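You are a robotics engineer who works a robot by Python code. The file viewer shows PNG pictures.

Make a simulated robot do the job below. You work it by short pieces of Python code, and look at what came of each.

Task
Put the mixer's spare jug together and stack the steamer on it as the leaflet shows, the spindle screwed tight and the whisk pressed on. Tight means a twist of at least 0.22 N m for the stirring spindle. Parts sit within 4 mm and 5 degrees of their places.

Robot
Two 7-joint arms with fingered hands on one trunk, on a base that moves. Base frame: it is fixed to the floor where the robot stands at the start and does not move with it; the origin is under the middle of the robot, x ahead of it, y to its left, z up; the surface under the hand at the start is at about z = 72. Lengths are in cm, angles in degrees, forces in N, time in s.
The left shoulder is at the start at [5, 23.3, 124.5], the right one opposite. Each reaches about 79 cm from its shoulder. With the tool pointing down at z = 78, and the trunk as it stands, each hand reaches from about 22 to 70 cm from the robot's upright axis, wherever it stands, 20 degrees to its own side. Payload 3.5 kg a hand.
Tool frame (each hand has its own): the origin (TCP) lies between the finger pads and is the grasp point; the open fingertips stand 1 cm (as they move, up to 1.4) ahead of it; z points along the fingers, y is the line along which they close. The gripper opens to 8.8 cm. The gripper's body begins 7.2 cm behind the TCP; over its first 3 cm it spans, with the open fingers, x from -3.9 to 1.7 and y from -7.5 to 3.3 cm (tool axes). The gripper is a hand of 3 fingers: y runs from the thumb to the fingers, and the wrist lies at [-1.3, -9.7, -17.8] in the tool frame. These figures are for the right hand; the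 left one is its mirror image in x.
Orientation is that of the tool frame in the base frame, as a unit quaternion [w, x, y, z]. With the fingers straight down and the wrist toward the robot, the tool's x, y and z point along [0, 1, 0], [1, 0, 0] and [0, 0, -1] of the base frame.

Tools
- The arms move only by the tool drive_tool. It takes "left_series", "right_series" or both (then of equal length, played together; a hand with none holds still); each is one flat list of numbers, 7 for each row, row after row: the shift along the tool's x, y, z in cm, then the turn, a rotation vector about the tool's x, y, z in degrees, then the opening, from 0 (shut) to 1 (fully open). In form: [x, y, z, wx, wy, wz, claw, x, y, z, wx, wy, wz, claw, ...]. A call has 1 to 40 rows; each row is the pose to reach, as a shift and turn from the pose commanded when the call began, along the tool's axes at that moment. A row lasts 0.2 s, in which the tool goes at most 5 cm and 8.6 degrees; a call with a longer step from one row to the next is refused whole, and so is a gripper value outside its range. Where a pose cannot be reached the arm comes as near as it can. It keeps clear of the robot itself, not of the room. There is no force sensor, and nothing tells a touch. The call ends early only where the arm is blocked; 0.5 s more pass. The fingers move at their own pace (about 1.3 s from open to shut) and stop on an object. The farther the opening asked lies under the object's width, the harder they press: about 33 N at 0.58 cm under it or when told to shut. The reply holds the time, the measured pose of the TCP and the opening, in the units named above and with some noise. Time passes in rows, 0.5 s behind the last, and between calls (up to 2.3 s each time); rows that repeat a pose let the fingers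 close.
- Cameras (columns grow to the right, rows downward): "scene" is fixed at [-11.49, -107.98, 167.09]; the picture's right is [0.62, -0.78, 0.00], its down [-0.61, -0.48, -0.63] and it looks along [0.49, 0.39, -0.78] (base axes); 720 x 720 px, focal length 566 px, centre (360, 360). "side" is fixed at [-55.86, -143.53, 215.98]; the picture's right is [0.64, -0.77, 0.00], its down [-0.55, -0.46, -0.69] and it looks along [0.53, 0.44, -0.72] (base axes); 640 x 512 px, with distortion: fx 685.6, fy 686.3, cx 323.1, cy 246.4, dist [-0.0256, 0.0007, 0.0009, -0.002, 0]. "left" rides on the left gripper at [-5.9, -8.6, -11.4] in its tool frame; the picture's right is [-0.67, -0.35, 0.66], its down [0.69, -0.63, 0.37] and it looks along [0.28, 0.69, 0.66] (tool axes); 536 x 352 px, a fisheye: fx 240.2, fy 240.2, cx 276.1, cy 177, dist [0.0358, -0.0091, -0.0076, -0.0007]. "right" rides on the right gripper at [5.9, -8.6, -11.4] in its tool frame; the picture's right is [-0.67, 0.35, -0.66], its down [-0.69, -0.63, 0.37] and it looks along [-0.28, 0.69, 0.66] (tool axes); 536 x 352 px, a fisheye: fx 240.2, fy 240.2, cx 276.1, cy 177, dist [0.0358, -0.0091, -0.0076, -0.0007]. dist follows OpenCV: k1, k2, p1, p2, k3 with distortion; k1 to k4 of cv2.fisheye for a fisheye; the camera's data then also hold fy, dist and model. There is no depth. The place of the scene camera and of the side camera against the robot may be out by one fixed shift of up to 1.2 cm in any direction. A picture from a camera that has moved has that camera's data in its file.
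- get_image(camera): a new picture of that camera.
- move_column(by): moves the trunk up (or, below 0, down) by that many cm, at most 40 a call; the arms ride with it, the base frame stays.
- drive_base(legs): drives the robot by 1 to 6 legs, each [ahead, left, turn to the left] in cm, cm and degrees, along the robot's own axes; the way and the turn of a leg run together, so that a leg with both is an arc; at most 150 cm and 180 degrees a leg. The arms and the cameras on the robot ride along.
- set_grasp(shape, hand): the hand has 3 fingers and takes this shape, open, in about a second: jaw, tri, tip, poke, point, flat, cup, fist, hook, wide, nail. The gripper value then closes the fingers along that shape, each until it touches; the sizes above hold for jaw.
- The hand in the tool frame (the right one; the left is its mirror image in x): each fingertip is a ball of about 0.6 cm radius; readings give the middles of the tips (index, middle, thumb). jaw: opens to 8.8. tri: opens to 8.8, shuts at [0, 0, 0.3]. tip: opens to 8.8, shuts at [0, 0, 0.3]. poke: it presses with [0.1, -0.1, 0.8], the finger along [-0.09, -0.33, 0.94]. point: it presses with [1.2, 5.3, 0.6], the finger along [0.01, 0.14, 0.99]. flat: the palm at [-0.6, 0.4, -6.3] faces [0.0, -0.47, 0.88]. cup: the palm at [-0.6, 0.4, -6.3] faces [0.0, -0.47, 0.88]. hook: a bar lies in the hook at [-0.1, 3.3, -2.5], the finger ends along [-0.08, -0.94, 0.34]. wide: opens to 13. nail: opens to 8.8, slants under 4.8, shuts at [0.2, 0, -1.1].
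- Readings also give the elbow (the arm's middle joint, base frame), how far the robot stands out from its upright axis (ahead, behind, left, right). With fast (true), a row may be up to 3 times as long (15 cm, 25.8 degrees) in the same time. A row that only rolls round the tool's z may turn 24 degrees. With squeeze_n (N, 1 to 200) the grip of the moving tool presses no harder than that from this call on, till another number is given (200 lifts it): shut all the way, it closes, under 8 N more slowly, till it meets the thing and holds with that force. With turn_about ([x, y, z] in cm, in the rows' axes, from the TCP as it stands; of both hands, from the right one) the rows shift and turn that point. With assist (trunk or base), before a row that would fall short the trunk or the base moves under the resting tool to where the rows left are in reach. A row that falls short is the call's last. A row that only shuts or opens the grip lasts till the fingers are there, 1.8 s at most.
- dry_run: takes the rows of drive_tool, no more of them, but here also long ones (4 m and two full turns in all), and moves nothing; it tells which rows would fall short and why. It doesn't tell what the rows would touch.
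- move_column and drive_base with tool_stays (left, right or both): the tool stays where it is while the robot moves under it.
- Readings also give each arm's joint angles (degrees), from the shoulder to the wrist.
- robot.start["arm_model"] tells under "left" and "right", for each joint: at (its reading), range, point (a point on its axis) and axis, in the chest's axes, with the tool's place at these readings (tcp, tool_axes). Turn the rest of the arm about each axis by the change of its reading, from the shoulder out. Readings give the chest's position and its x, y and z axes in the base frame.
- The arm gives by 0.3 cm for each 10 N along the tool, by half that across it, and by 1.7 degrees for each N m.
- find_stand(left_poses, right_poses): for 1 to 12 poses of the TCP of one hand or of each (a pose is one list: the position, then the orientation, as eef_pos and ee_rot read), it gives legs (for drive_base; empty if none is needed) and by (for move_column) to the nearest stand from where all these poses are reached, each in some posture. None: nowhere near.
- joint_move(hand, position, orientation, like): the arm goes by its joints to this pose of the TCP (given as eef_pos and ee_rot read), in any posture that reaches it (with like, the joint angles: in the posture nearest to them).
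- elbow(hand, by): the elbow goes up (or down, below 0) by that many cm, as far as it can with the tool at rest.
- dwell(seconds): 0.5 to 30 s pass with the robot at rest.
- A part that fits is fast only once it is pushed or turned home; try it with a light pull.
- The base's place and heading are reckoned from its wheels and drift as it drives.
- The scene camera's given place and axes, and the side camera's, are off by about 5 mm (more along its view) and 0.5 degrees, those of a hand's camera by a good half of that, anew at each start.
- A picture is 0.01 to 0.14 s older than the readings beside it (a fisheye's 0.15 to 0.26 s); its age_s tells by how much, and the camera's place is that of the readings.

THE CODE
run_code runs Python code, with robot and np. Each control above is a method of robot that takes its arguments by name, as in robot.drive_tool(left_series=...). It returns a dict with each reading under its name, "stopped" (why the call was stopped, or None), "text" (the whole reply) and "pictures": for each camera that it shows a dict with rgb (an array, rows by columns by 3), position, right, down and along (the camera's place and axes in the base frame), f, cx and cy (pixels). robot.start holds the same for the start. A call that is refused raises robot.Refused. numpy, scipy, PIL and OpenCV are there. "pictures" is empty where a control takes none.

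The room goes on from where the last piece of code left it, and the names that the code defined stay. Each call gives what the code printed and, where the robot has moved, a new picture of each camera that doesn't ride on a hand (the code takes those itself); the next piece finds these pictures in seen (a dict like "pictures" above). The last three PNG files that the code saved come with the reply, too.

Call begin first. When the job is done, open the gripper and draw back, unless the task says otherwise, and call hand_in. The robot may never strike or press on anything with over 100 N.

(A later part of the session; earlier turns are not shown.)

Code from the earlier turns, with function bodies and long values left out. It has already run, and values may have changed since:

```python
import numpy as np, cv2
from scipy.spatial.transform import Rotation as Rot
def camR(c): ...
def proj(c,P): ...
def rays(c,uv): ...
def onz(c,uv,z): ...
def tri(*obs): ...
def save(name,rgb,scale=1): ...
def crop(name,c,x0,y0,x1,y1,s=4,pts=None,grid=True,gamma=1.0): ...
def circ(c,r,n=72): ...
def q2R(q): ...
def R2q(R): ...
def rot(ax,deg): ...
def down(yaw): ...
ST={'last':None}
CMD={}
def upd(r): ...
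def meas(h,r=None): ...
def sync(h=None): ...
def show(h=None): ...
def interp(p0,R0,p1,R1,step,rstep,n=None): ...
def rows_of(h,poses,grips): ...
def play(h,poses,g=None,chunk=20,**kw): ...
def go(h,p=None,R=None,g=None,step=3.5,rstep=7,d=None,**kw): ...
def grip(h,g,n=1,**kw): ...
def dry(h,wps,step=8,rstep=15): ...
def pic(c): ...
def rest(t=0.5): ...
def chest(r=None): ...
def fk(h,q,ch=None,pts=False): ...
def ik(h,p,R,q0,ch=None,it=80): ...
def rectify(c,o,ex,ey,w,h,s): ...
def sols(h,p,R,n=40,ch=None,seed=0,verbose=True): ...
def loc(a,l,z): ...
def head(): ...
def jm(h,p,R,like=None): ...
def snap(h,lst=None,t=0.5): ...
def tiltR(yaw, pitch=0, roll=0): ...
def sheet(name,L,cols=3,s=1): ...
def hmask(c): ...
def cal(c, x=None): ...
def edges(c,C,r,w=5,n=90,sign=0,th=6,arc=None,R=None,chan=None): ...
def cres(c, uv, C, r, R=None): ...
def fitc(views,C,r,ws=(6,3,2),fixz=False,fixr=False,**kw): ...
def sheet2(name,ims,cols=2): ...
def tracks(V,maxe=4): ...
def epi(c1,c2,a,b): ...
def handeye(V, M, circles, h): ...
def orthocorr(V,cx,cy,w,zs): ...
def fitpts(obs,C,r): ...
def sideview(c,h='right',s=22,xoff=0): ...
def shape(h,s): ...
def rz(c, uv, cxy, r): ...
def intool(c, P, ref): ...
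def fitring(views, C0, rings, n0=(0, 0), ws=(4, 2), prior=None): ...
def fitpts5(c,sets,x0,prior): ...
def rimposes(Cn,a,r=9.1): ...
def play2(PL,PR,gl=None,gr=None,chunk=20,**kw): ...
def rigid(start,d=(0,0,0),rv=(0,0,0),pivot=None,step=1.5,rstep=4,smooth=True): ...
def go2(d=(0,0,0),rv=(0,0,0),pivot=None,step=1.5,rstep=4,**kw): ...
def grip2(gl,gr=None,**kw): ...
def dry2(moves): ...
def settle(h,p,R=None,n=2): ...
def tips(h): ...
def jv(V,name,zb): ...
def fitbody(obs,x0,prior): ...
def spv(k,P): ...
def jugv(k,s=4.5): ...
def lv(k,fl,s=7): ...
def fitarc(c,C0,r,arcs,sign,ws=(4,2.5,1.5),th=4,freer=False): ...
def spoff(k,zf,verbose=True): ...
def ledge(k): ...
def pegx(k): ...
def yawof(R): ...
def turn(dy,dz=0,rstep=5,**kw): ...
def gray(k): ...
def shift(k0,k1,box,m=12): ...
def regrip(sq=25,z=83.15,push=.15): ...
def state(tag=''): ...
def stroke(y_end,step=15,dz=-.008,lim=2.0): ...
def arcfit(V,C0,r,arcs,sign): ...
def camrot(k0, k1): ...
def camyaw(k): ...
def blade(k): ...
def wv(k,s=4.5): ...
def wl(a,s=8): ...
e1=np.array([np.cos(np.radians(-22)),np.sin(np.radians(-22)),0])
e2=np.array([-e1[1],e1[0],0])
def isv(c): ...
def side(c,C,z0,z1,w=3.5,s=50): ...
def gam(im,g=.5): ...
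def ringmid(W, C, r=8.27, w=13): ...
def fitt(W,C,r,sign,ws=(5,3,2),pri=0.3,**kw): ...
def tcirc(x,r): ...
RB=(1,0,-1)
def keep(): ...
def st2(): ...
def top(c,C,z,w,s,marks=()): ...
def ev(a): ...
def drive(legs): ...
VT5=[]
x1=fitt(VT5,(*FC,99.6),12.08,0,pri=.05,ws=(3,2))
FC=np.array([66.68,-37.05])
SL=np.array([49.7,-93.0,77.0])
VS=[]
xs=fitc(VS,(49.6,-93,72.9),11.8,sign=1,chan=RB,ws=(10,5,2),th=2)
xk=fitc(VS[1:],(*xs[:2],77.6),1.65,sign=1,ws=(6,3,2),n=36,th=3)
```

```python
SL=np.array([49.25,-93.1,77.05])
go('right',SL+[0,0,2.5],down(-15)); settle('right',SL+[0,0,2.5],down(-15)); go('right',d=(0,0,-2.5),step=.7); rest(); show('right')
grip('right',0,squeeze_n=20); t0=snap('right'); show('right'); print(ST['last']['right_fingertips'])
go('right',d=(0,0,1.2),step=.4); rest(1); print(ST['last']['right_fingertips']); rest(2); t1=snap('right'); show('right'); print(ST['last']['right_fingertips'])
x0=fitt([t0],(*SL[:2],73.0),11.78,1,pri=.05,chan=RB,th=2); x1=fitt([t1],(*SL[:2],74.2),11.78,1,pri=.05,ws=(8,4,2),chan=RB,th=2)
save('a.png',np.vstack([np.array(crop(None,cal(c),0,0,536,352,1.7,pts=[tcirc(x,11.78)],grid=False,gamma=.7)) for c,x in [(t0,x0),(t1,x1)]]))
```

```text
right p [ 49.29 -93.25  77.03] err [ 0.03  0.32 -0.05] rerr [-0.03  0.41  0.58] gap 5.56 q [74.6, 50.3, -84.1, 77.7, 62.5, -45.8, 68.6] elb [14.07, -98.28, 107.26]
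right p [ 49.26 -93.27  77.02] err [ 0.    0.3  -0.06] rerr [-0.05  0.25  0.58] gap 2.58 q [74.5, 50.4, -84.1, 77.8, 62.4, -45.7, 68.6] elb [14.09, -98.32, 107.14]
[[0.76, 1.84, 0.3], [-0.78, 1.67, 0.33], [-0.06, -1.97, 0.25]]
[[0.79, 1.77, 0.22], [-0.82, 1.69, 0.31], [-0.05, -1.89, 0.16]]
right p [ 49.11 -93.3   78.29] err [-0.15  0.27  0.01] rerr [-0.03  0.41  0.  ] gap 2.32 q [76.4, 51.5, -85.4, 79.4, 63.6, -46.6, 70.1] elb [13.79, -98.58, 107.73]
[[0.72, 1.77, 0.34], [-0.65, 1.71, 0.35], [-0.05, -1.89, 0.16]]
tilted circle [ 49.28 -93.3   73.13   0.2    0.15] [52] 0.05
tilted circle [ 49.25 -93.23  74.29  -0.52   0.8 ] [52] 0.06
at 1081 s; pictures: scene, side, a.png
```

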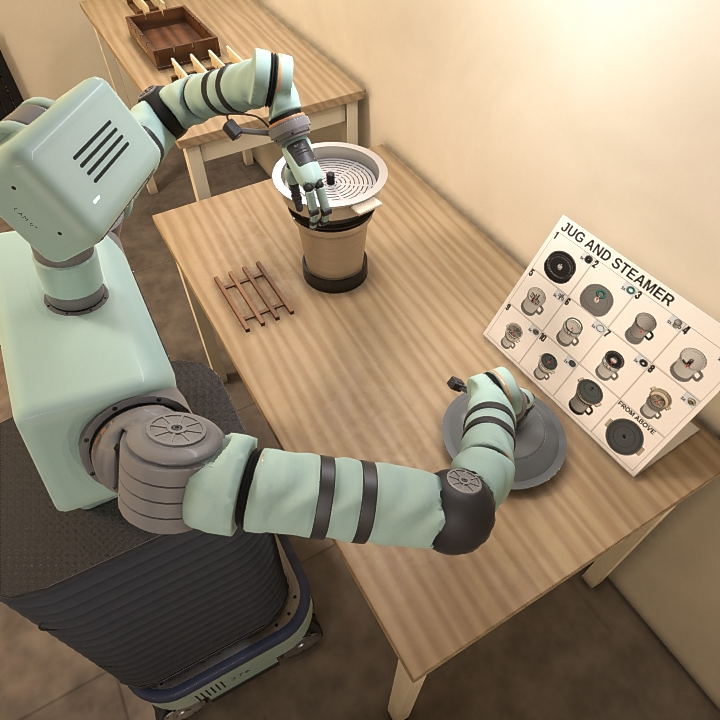

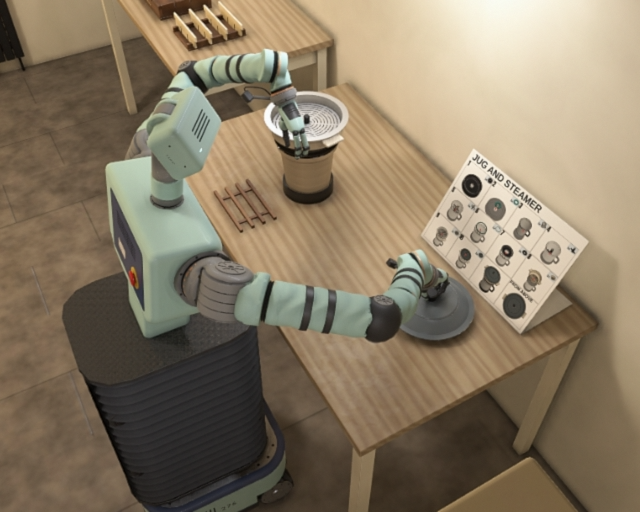

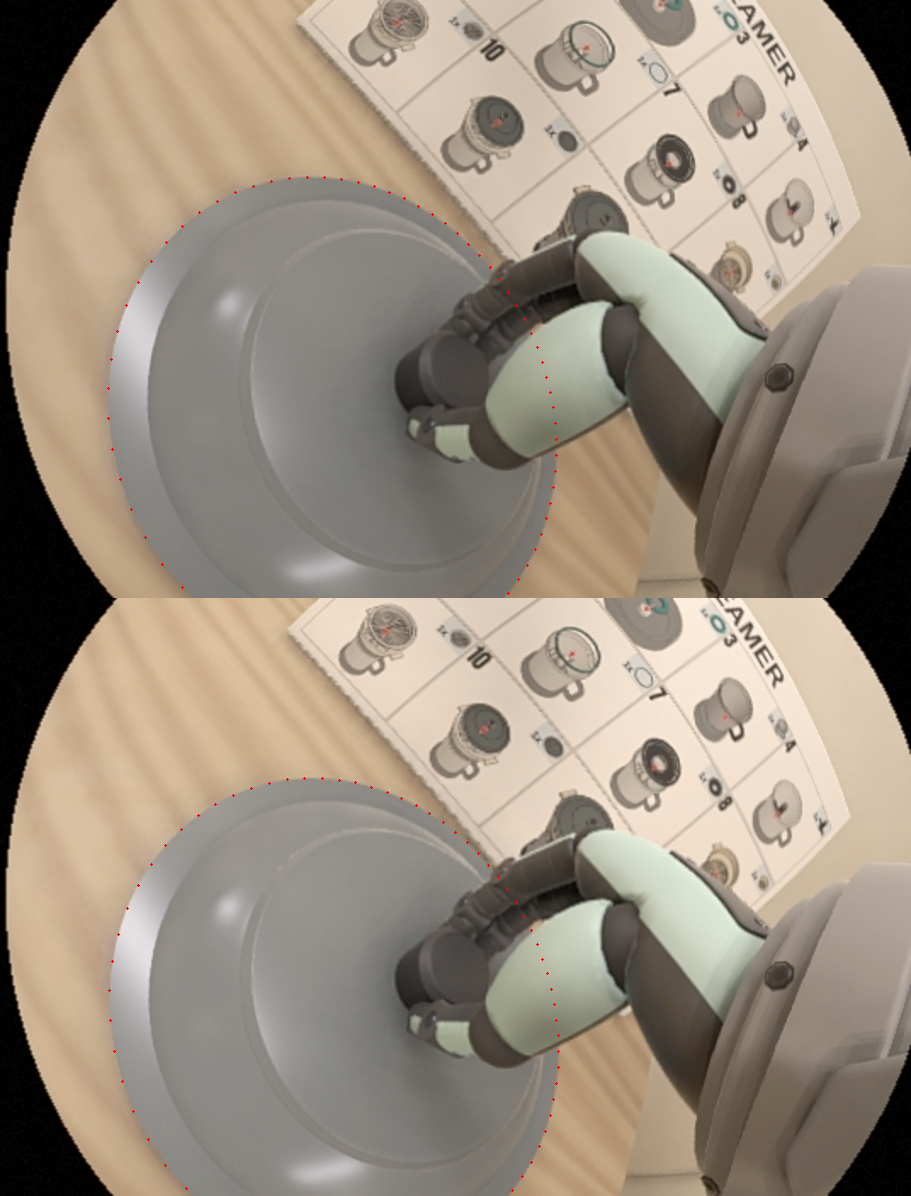

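```python
def lidfit(c,pri=.05):
    x=fitt([c],c['tp']+c['tR']@np.array([0,0,3.95]),11.78,1,pri=pri,ws=(8,4,2),chan=RB,th=2); 
    n=Rot.from_rotvec(np.radians([x[3],x[4],0])).as_matrix()[:,2]
    print('   in tool',(c['tR'].T@(x[:3]-c['tp'])).round(2),np.degrees(c['tR'].T@n)[:2].round(1),'gap',c['gap']); return x
go('right',d=(0,0,1),step=.6); go('right',d=-16*e1,step=2); rest(1); t2=snap('right'); lidfit(t1); lidfit(t2); print(ST['last']['right_fingertips'])
p=CMD['right'][0].copy(); p[2]=109
dry('right',[(p,down(-15))],step=5)
```

```text
tilted circle [ 49.25 -93.23  74.29  -0.53   0.8 ] [52] 0.06
   in tool [0.09 0.13 4.  ] [0.9 0.5] gap 2.32
tilted circle [ 34.39 -87.42  75.38  -0.46   1.01] [52] 0.07
   in tool [0.   0.02 3.89] [0.9 0.7] gap 2.32
[[0.72, 1.77, 0.34], [-0.65, 1.71, 0.35], [0.05, -2.02, 0.28]]
6 rows: every row is in reach
right fingertips at the last pose, as now bent (base frame): [[36.3, -87.2, 108.7], [35.9, -88.5, 108.7], [32.5, -86.9, 108.8]]
at 1085 s; pictures: scene, side
```

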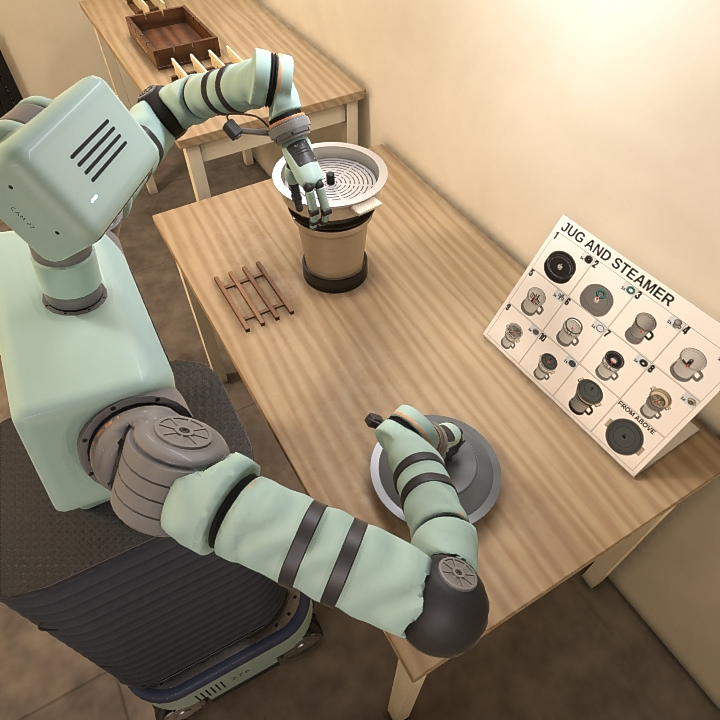

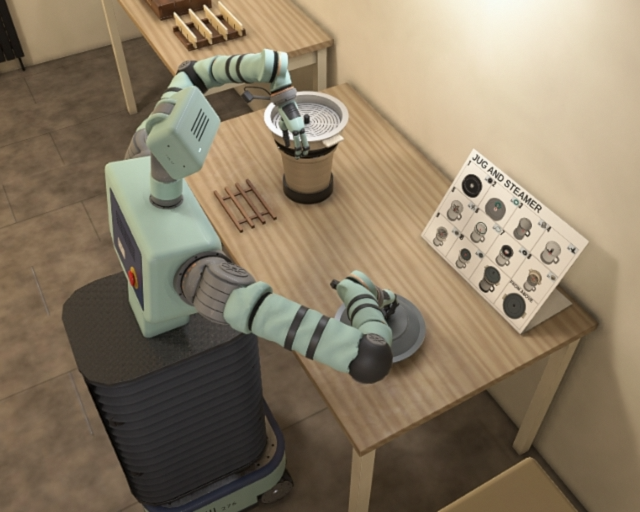

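```python
go('right',p,step=2); t3=snap('right'); lidfit(t3); show('right')
if t3['gap']>2:
    drive([[0,42,0]])
    VZ=[]; snap('left',VZ); snap('right',VZ); lidfit(VZ[1])
    save('a.png',np.vstack([np.array(crop(None,cal(c),0,0,536,352,1.5,pts=[circ((*FC,99.6),12.08)],grid=False)) for c in VZ]))
```

```text
tilted circle [ 34.31 -87.39 105.13  -0.46   1.1 ] [52] 0.06
   in tool [-0.1  -0.25  3.94] [0.9 0.8] gap 2.25
right p [ 34.58 -87.38 109.07] err [0.15 0.2  0.07] rerr [-0.03  0.41  0.  ] gap 2.25 q [102.3, 85.1, -69.4, 125.1, 107.1, -86.6, 85.0] elb [1.19, -102.28, 124.24]
[16.45, -11.23, -23.7] None
left p [ 59.6  -14.58 109.88] err [-0.01  0.06 -0.12] rerr [-0.27 -0.31  0.01] gap 3.77 q [76.9, 71.5, -35.0, 117.3, 141.2, -92.1, 12.1] elb [59.76, 20.44, 116.4]
right p [ 51.65 -49.11 108.99] err [ 0.21  0.2  -0.01] rerr [0.04 0.32 0.32] gap 2.25 q [102.2, 85.1, -69.4, 125.1, 107.1, -86.6, 85.0] elb [18.39, -64.32, 124.14]
tilted circle [ 51.56 -49.01 105.17  -0.87   1.03] [51] 0.1
   in tool [ 0.07 -0.11  3.82] [1.3 0.7] gap 2.25
at 1094 s; pictures: scene, side, a.png
```

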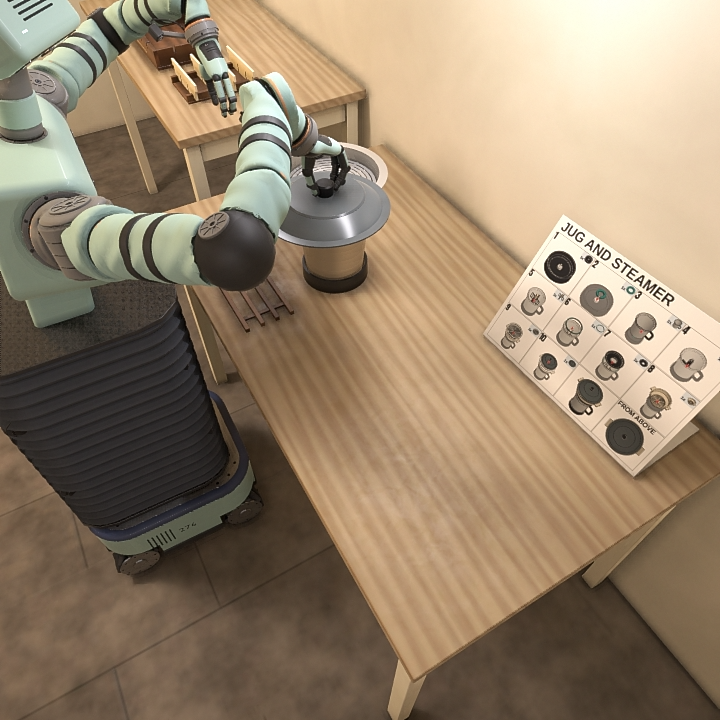

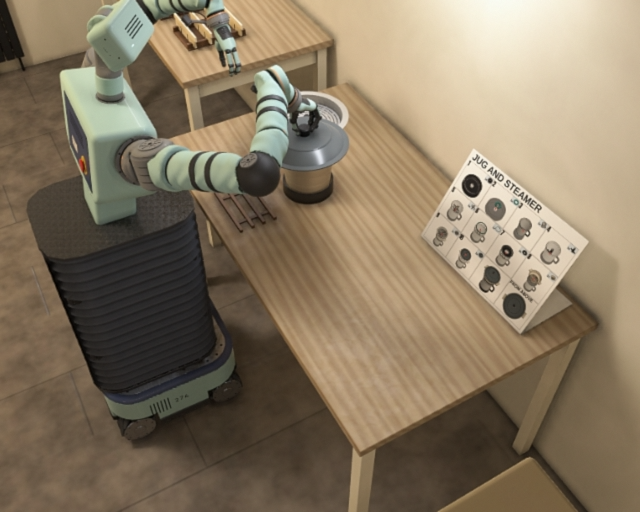

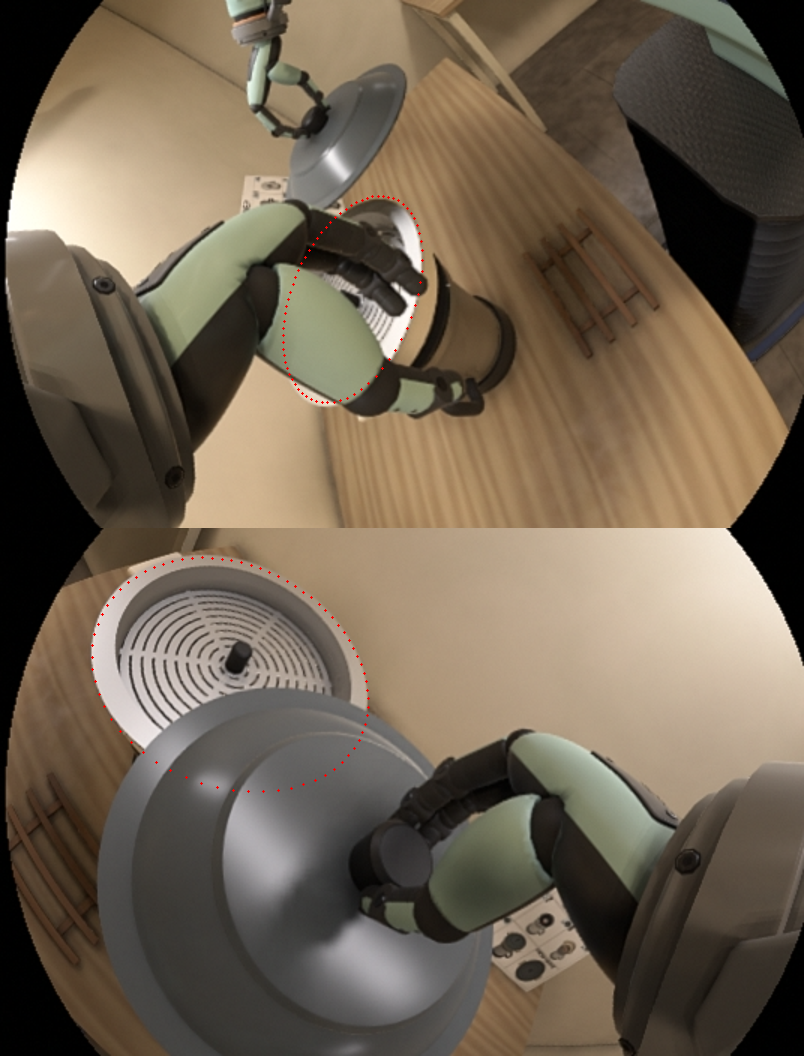

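```python
go('left',np.r_[FC,108]+21*e2+4*e1,down(-95),g=.2); snap('left',VZ)
dry('right',[(np.r_[FC,109],down(-15)),(np.r_[FC,103],down(-15))],step=5)
p0=CMD['right'][0].copy(); d=np.r_[FC-meas('right')[0][:2],0]
go('right',d=d*.55,step=1.5); snap('right',VZ)
xt=fitc(VZ,(*FC,99.62),12.08,sign=-1,ws=(6,3,2),fixr=True,fixz=True)
for c in VZ: fitc([c],xt[:3],12.08,sign=-1,ws=(3,2),fixr=True,fixz=True)
save('a.png',np.vstack([np.array(crop(None,cal(c),0,0,536,352,1.6,pts=[circ(xt[:3],12.08)],grid=False)) for c in VZ[2:]]))
```

```text
6 rows: every row is in reach
right fingertips at the last pose, as now bent (base frame): [[68.6, -36.5, 102.7], [68.2, -37.8, 102.7], [64.8, -36.2, 102.8]]
circle [ 67.05 -36.79  99.62  12.08] n [16, 53, 62, 39] med 0.41
circle [ 67.03 -36.94  99.62  12.08] n [16] med 0.1
circle [ 66.97 -36.71  99.62  12.08] n [53] med 0.13
circle [ 67.1  -36.97  99.62  12.08] n [65] med 0.15
circle [ 67.08 -36.74  99.62  12.08] n [39] med 0.08
at 1099 s; pictures: scene, side, a.png
```

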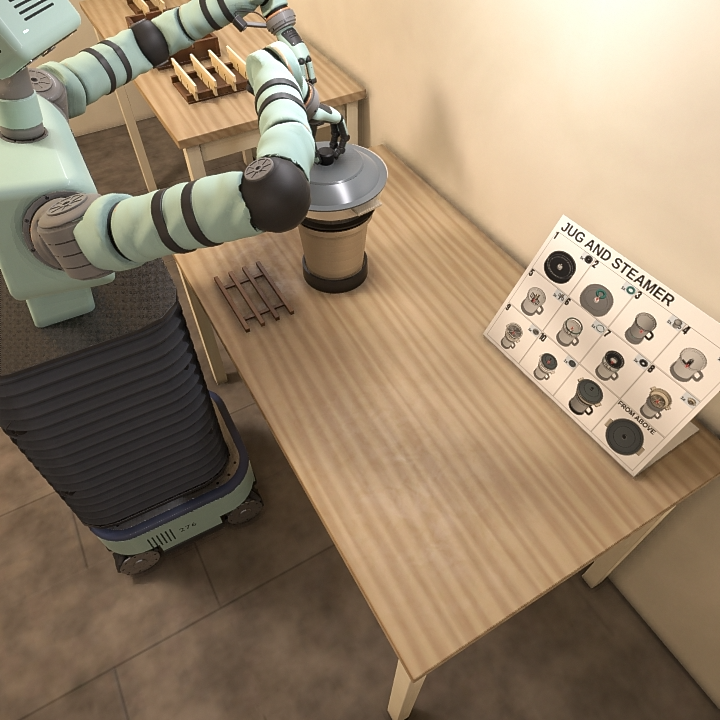

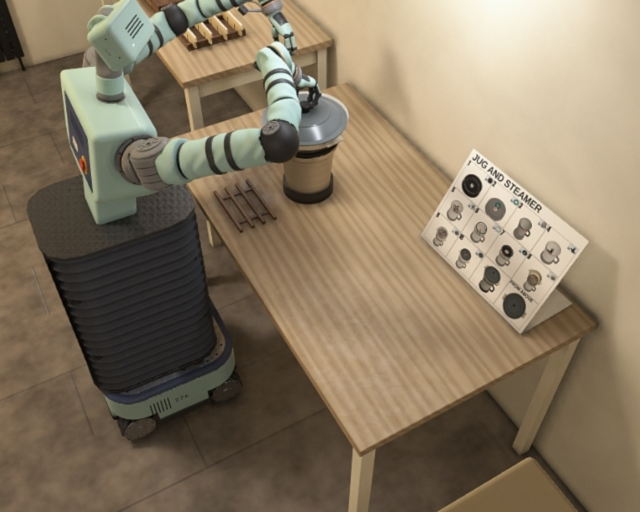

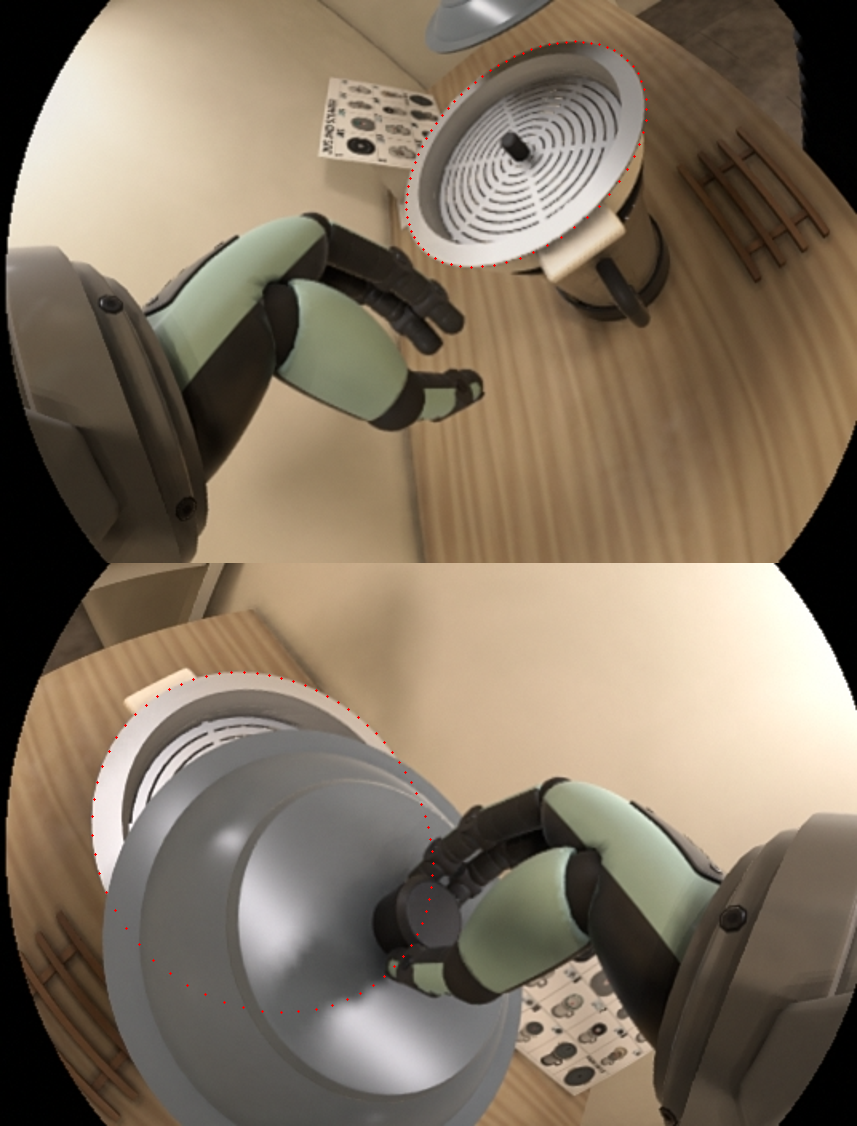

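```python
FC=np.array([67.04,-36.76])
Rn=Rot.from_rotvec(np.radians([0.6,-1.0,0])).as_matrix()@CMD['right'][1]
d=np.r_[FC-meas('right')[0][:2],0]; go('right',CMD['right'][0]+d,Rn,step=1.5); go('right',d=(0,0,-3.2),step=1); c=snap('right'); l=snap('left'); show('right')
x=lidfit(c)
xl=fitt([l],x[:3],11.78,0,pri=.3,ws=(3,2)); xl2=fitc([l],x[:3],11.78,sign=0,fixr=True,fixz=True,ws=(3,2))
xt=fitc([l],(67.1,-36.97,99.62),12.08,sign=-1,ws=(3,2),fixr=True,fixz=True)
save('a.png',np.array(crop(None,cal(l),220,0,440,210,5,pts=[tcirc(x,11.78),circ(xt[:3],12.08)],grid=False)))
save('b.png',np.array(crop(None,cal(c),0,0,536,352,1.8,pts=[tcirc(x,11.78),circ((*FC,99.62),12.08)],grid=False)))
```

```text
right p [ 67.16 -36.39 105.77] err [ 0.23  0.39 -0.03] rerr [0.11 0.25 0.32] gap 2.23 q [106.7, 46.6, -75.7, 97.0, 96.0, -89.1, 96.2] elb [36.18, -55.22, 122.61]
tilted circle [ 67.22 -36.15 101.82   1.07  -1.28] [52] 0.06
   in tool [ 0.17 -0.05  3.95] [-0.2 -0.2] gap 2.23
tilted circle [ 67.13 -36.49 101.58   0.33  -1.4 ] [87] 0.28
circle [ 67.16 -36.35 101.82  11.78] n [75] med 0.62
circle [ 66.93 -37.81  99.62  12.08] n [16] med 0.54
at 1103 s; pictures: scene, side, a.png, b.png
```

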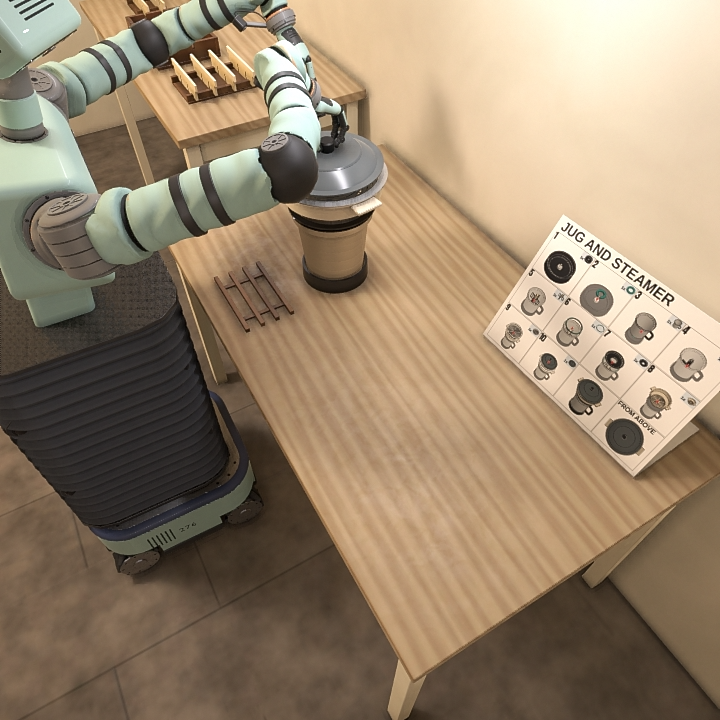

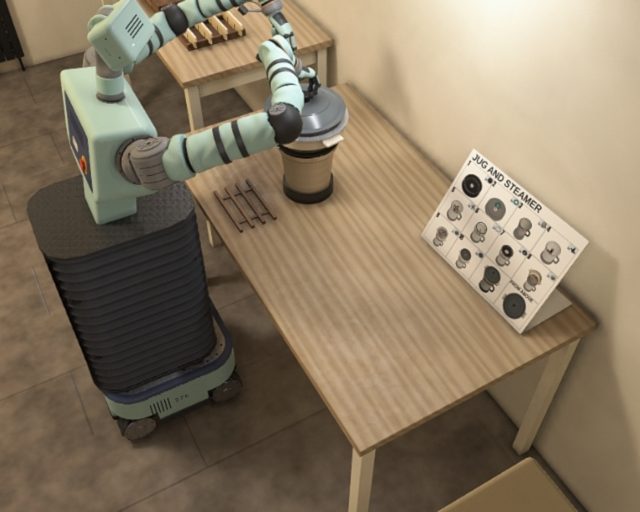

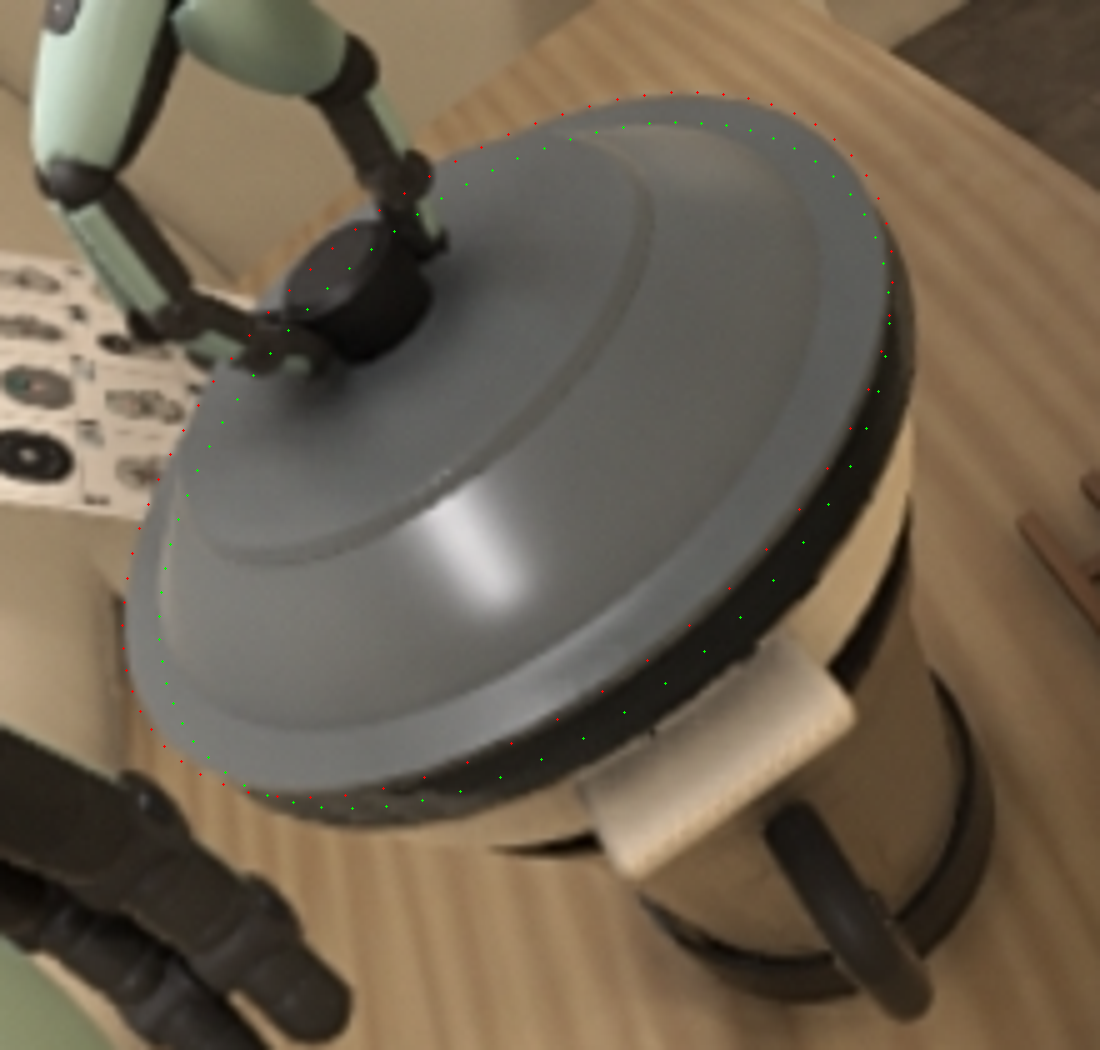

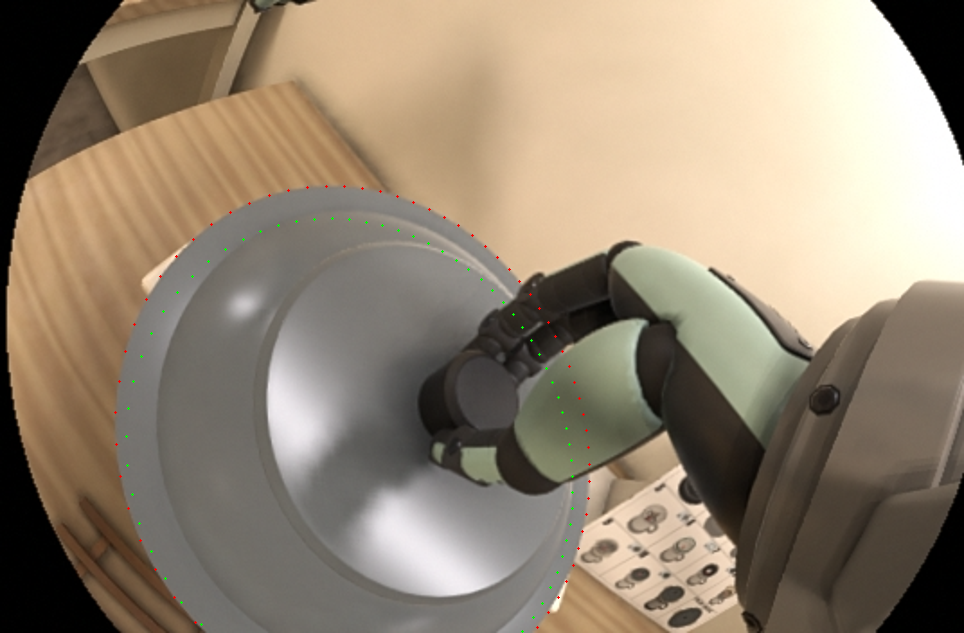

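```python
Rn=Rot.from_rotvec(np.radians([-0.7,1.1,0])).as_matrix()@CMD['right'][1]
go('right',CMD['right'][0]+[-.04,-.48,-.6],Rn); c=snap('right'); l=snap('left'); show('right')
x=lidfit(c); xl=fitt([l],x[:3],11.78,0,pri=.3,ws=(3,2))
xt=fitc([l],(67.1,-36.97,99.62),12.08,sign=1,ws=(3,2),fixr=True,fixz=True,arc=(30,130))
save('a.png',np.array(crop(None,cal(l),220,0,440,210,4,pts=[tcirc(xl,11.78),circ((67.1,-36.97,99.62),12.08)],grid=False)))
```

```text
right p [ 66.89 -36.88 105.14] err [-0.    0.38 -0.06] rerr [0.07 0.31 0.48] gap 2.23 q [106.3, 46.5, -76.2, 96.5, 96.5, -89.6, 95.3] elb [36.08, -55.65, 122.38]
tilted circle [ 66.96 -36.9  101.17   0.61  -0.67] [52] 0.12
   in tool [-0.01  0.08  3.97] [-0.6 -0.7] gap 2.23
tilted circle [ 66.92 -37.1  100.95  -0.13  -0.33] [81] 0.23
circle [ 66.98 -36.96  99.62  12.08] n [90] med 0.23
at 1105 s; pictures: scene, side, a.png
```

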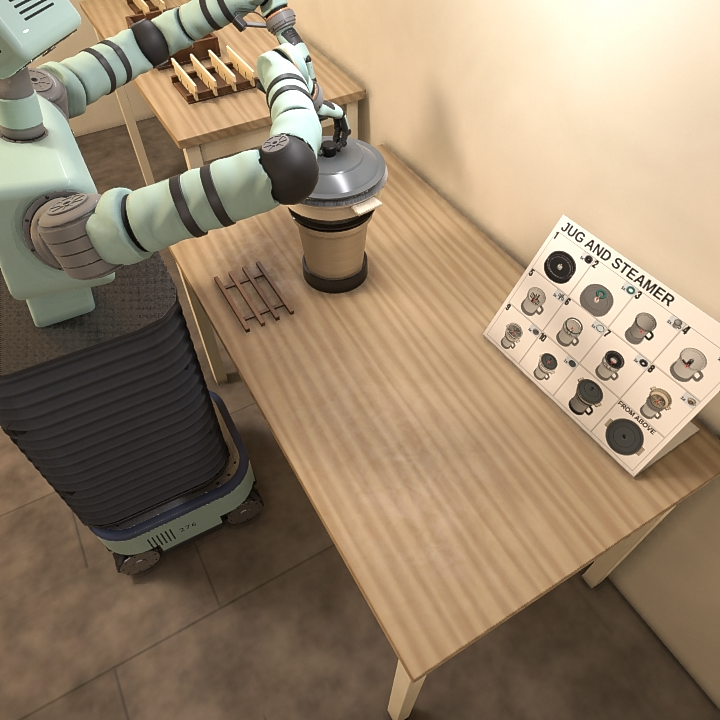

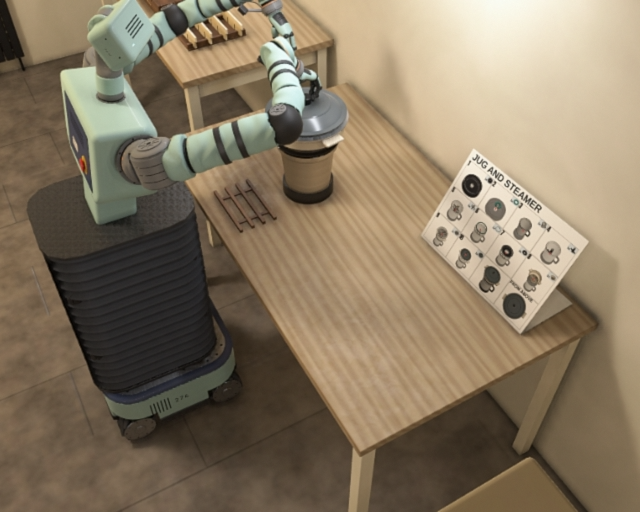

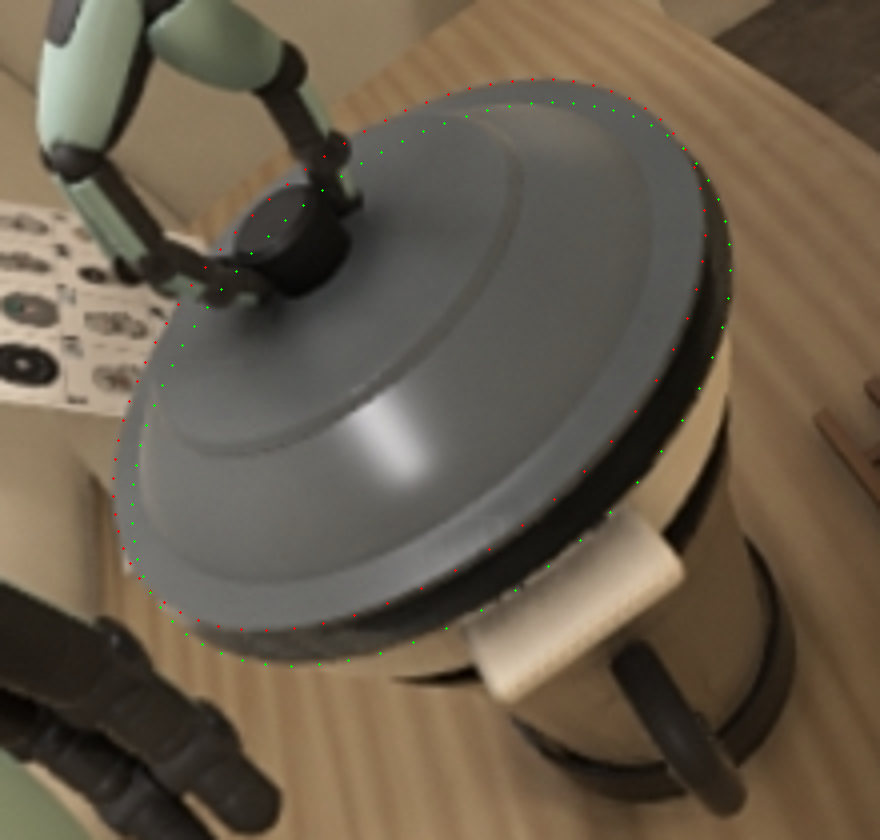

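```python
go('right',d=(.07,.13,0)); xp=xl[:3]+[.07,.13,0]
for dz in [-.3,-.25,-.25,-.2,-.15,-.15,-.15]:
    go('right',d=(0,0,dz)); l=snap('left'); e=meas('right')[0]-CMD['right'][0]; print(CMD['right'][0][2].round(2),e.round(2),end=' ')
    xl=fitt([l],xp+[0,0,dz],11.78,1,pri=.3,ws=(2,1.5),chan=RB,th=1.5); xp=xl[:3]
    if e[2]>0.17: break
c=snap('right'); x=lidfit(c)
save('a.png',np.array(crop(None,cal(l),220,0,440,210,4.5,grid=False)))
save('b.png',np.array(crop(None,cal(c),0,0,536,352,1.8,grid=False)))
```

```text
104.9 [-0.1   0.37  0.01] tilted circle [ 66.92 -36.9  100.84   0.82  -0.04] [87] 0.16
104.65 [0.07 0.43 0.05] tilted circle [ 66.93 -36.89 100.61   0.8   -0.06] [87] 0.2
104.4 [0.04 0.41 0.1 ] tilted circle [ 66.92 -36.88 100.39   0.8   -0.13] [87] 0.16
104.2 [-0.08  0.52  0.06] tilted circle [ 66.92 -36.86 100.22   0.99  -0.02] [85] 0.19
104.05 [0.13 0.41 0.02] tilted circle [ 67.   -36.72 100.15   1.79  -0.22] [87] 0.26
103.9 [-0.13  0.38  0.13] tilted circle [ 67.09 -36.43 100.     0.03   0.28] [87] 0.15
103.75 [0.04 0.36 0.02] tilted circle [ 67.13 -36.32  99.97  -0.22   0.19] [86] 0.16
tilted circle [ 66.8  -36.6  100.39  -0.17   1.89] [49] 0.15
   in tool [ 0.11 -0.23  3.38] [0.8 1.6] gap 2.31
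at 1113 s; pictures: scene, side, a.png, b.png
```

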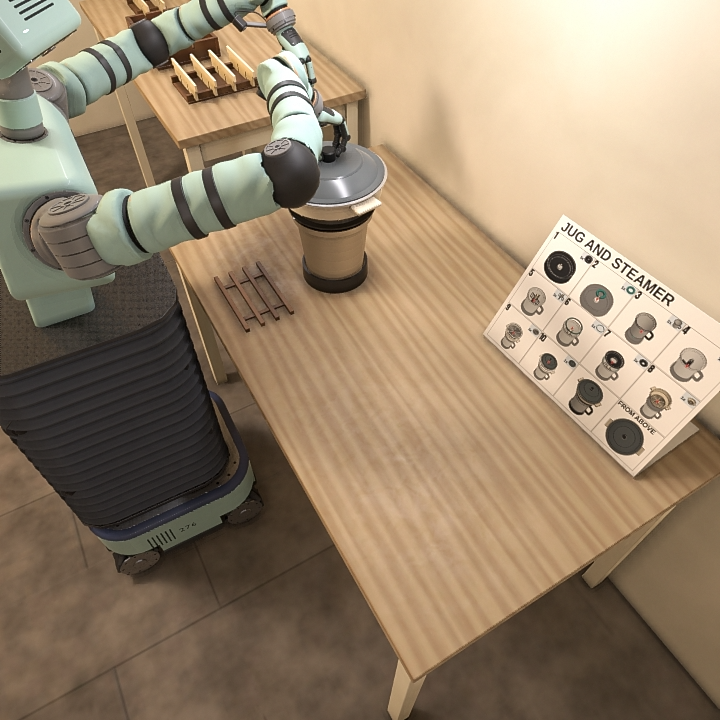

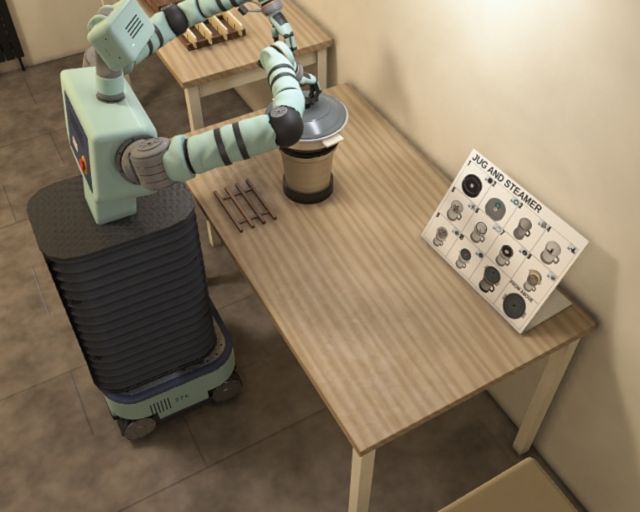

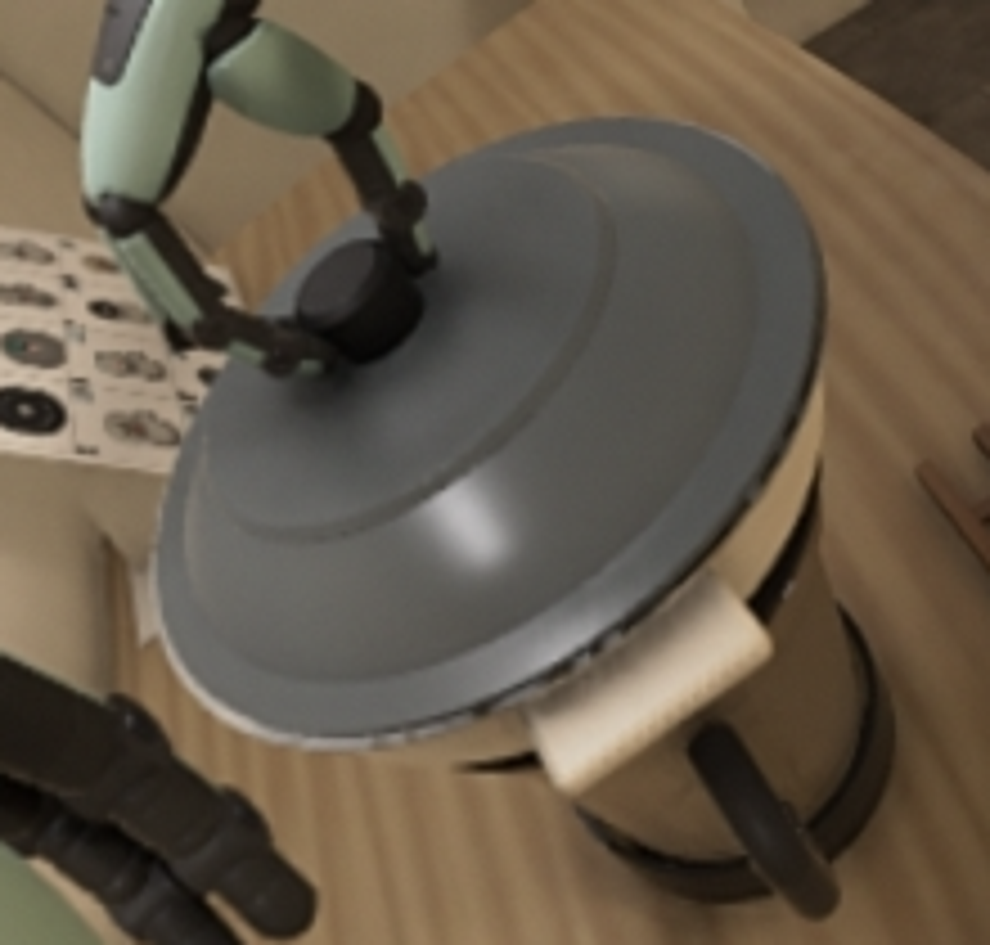

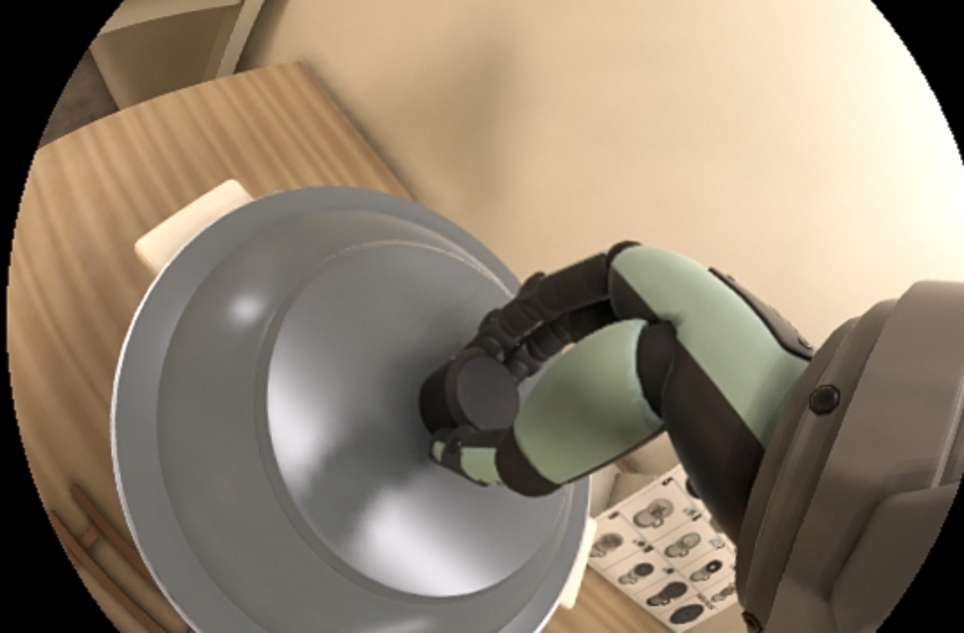

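```python
for dz in [-.12,-.12,-.12]:
    go('right',d=(0,0,dz)); rest(); e=meas('right')[0]-CMD['right'][0]; print(CMD['right'][0][2].round(2),e.round(2))
    if e[2]>0.2: break
l0=snap('left'); go('right',d=(0,0,.1)); grip('right',.62); rest(); go('right',d=(0,0,6),step=1.2)
VZ2=[]; snap('right',VZ2); snap('left',VZ2); go('right',d=(0,0,5)+4*e1-2*e2,step=2); snap('right',VZ2); show('right')
save('a.png',np.hstack([np.array(crop(None,cal(l0),240,10,420,190,4.5,grid=False)),np.array(crop(None,cal(VZ2[1]),240,10,420,190,4.5,grid=False))]))
save('b.png',np.vstack([np.array(crop(None,cal(c),0,0,536,352,1.7,grid=False)) for c in (VZ2[0],VZ2[2])]))
```

```text
103.63 [0.04 0.36 0.12]
103.51 [0.05 0.41 0.23]
right p [ 70.   -40.01 114.71] err [0.08 0.47 0.1 ] rerr [0.   0.4  0.31] gap 5.38 q [113.3, 44.9, -71.5, 78.9, 107.5, -95.0, 81.1] elb [36.14, -53.23, 125.7]
at 1122 s; pictures: scene, side, a.png, b.png
```

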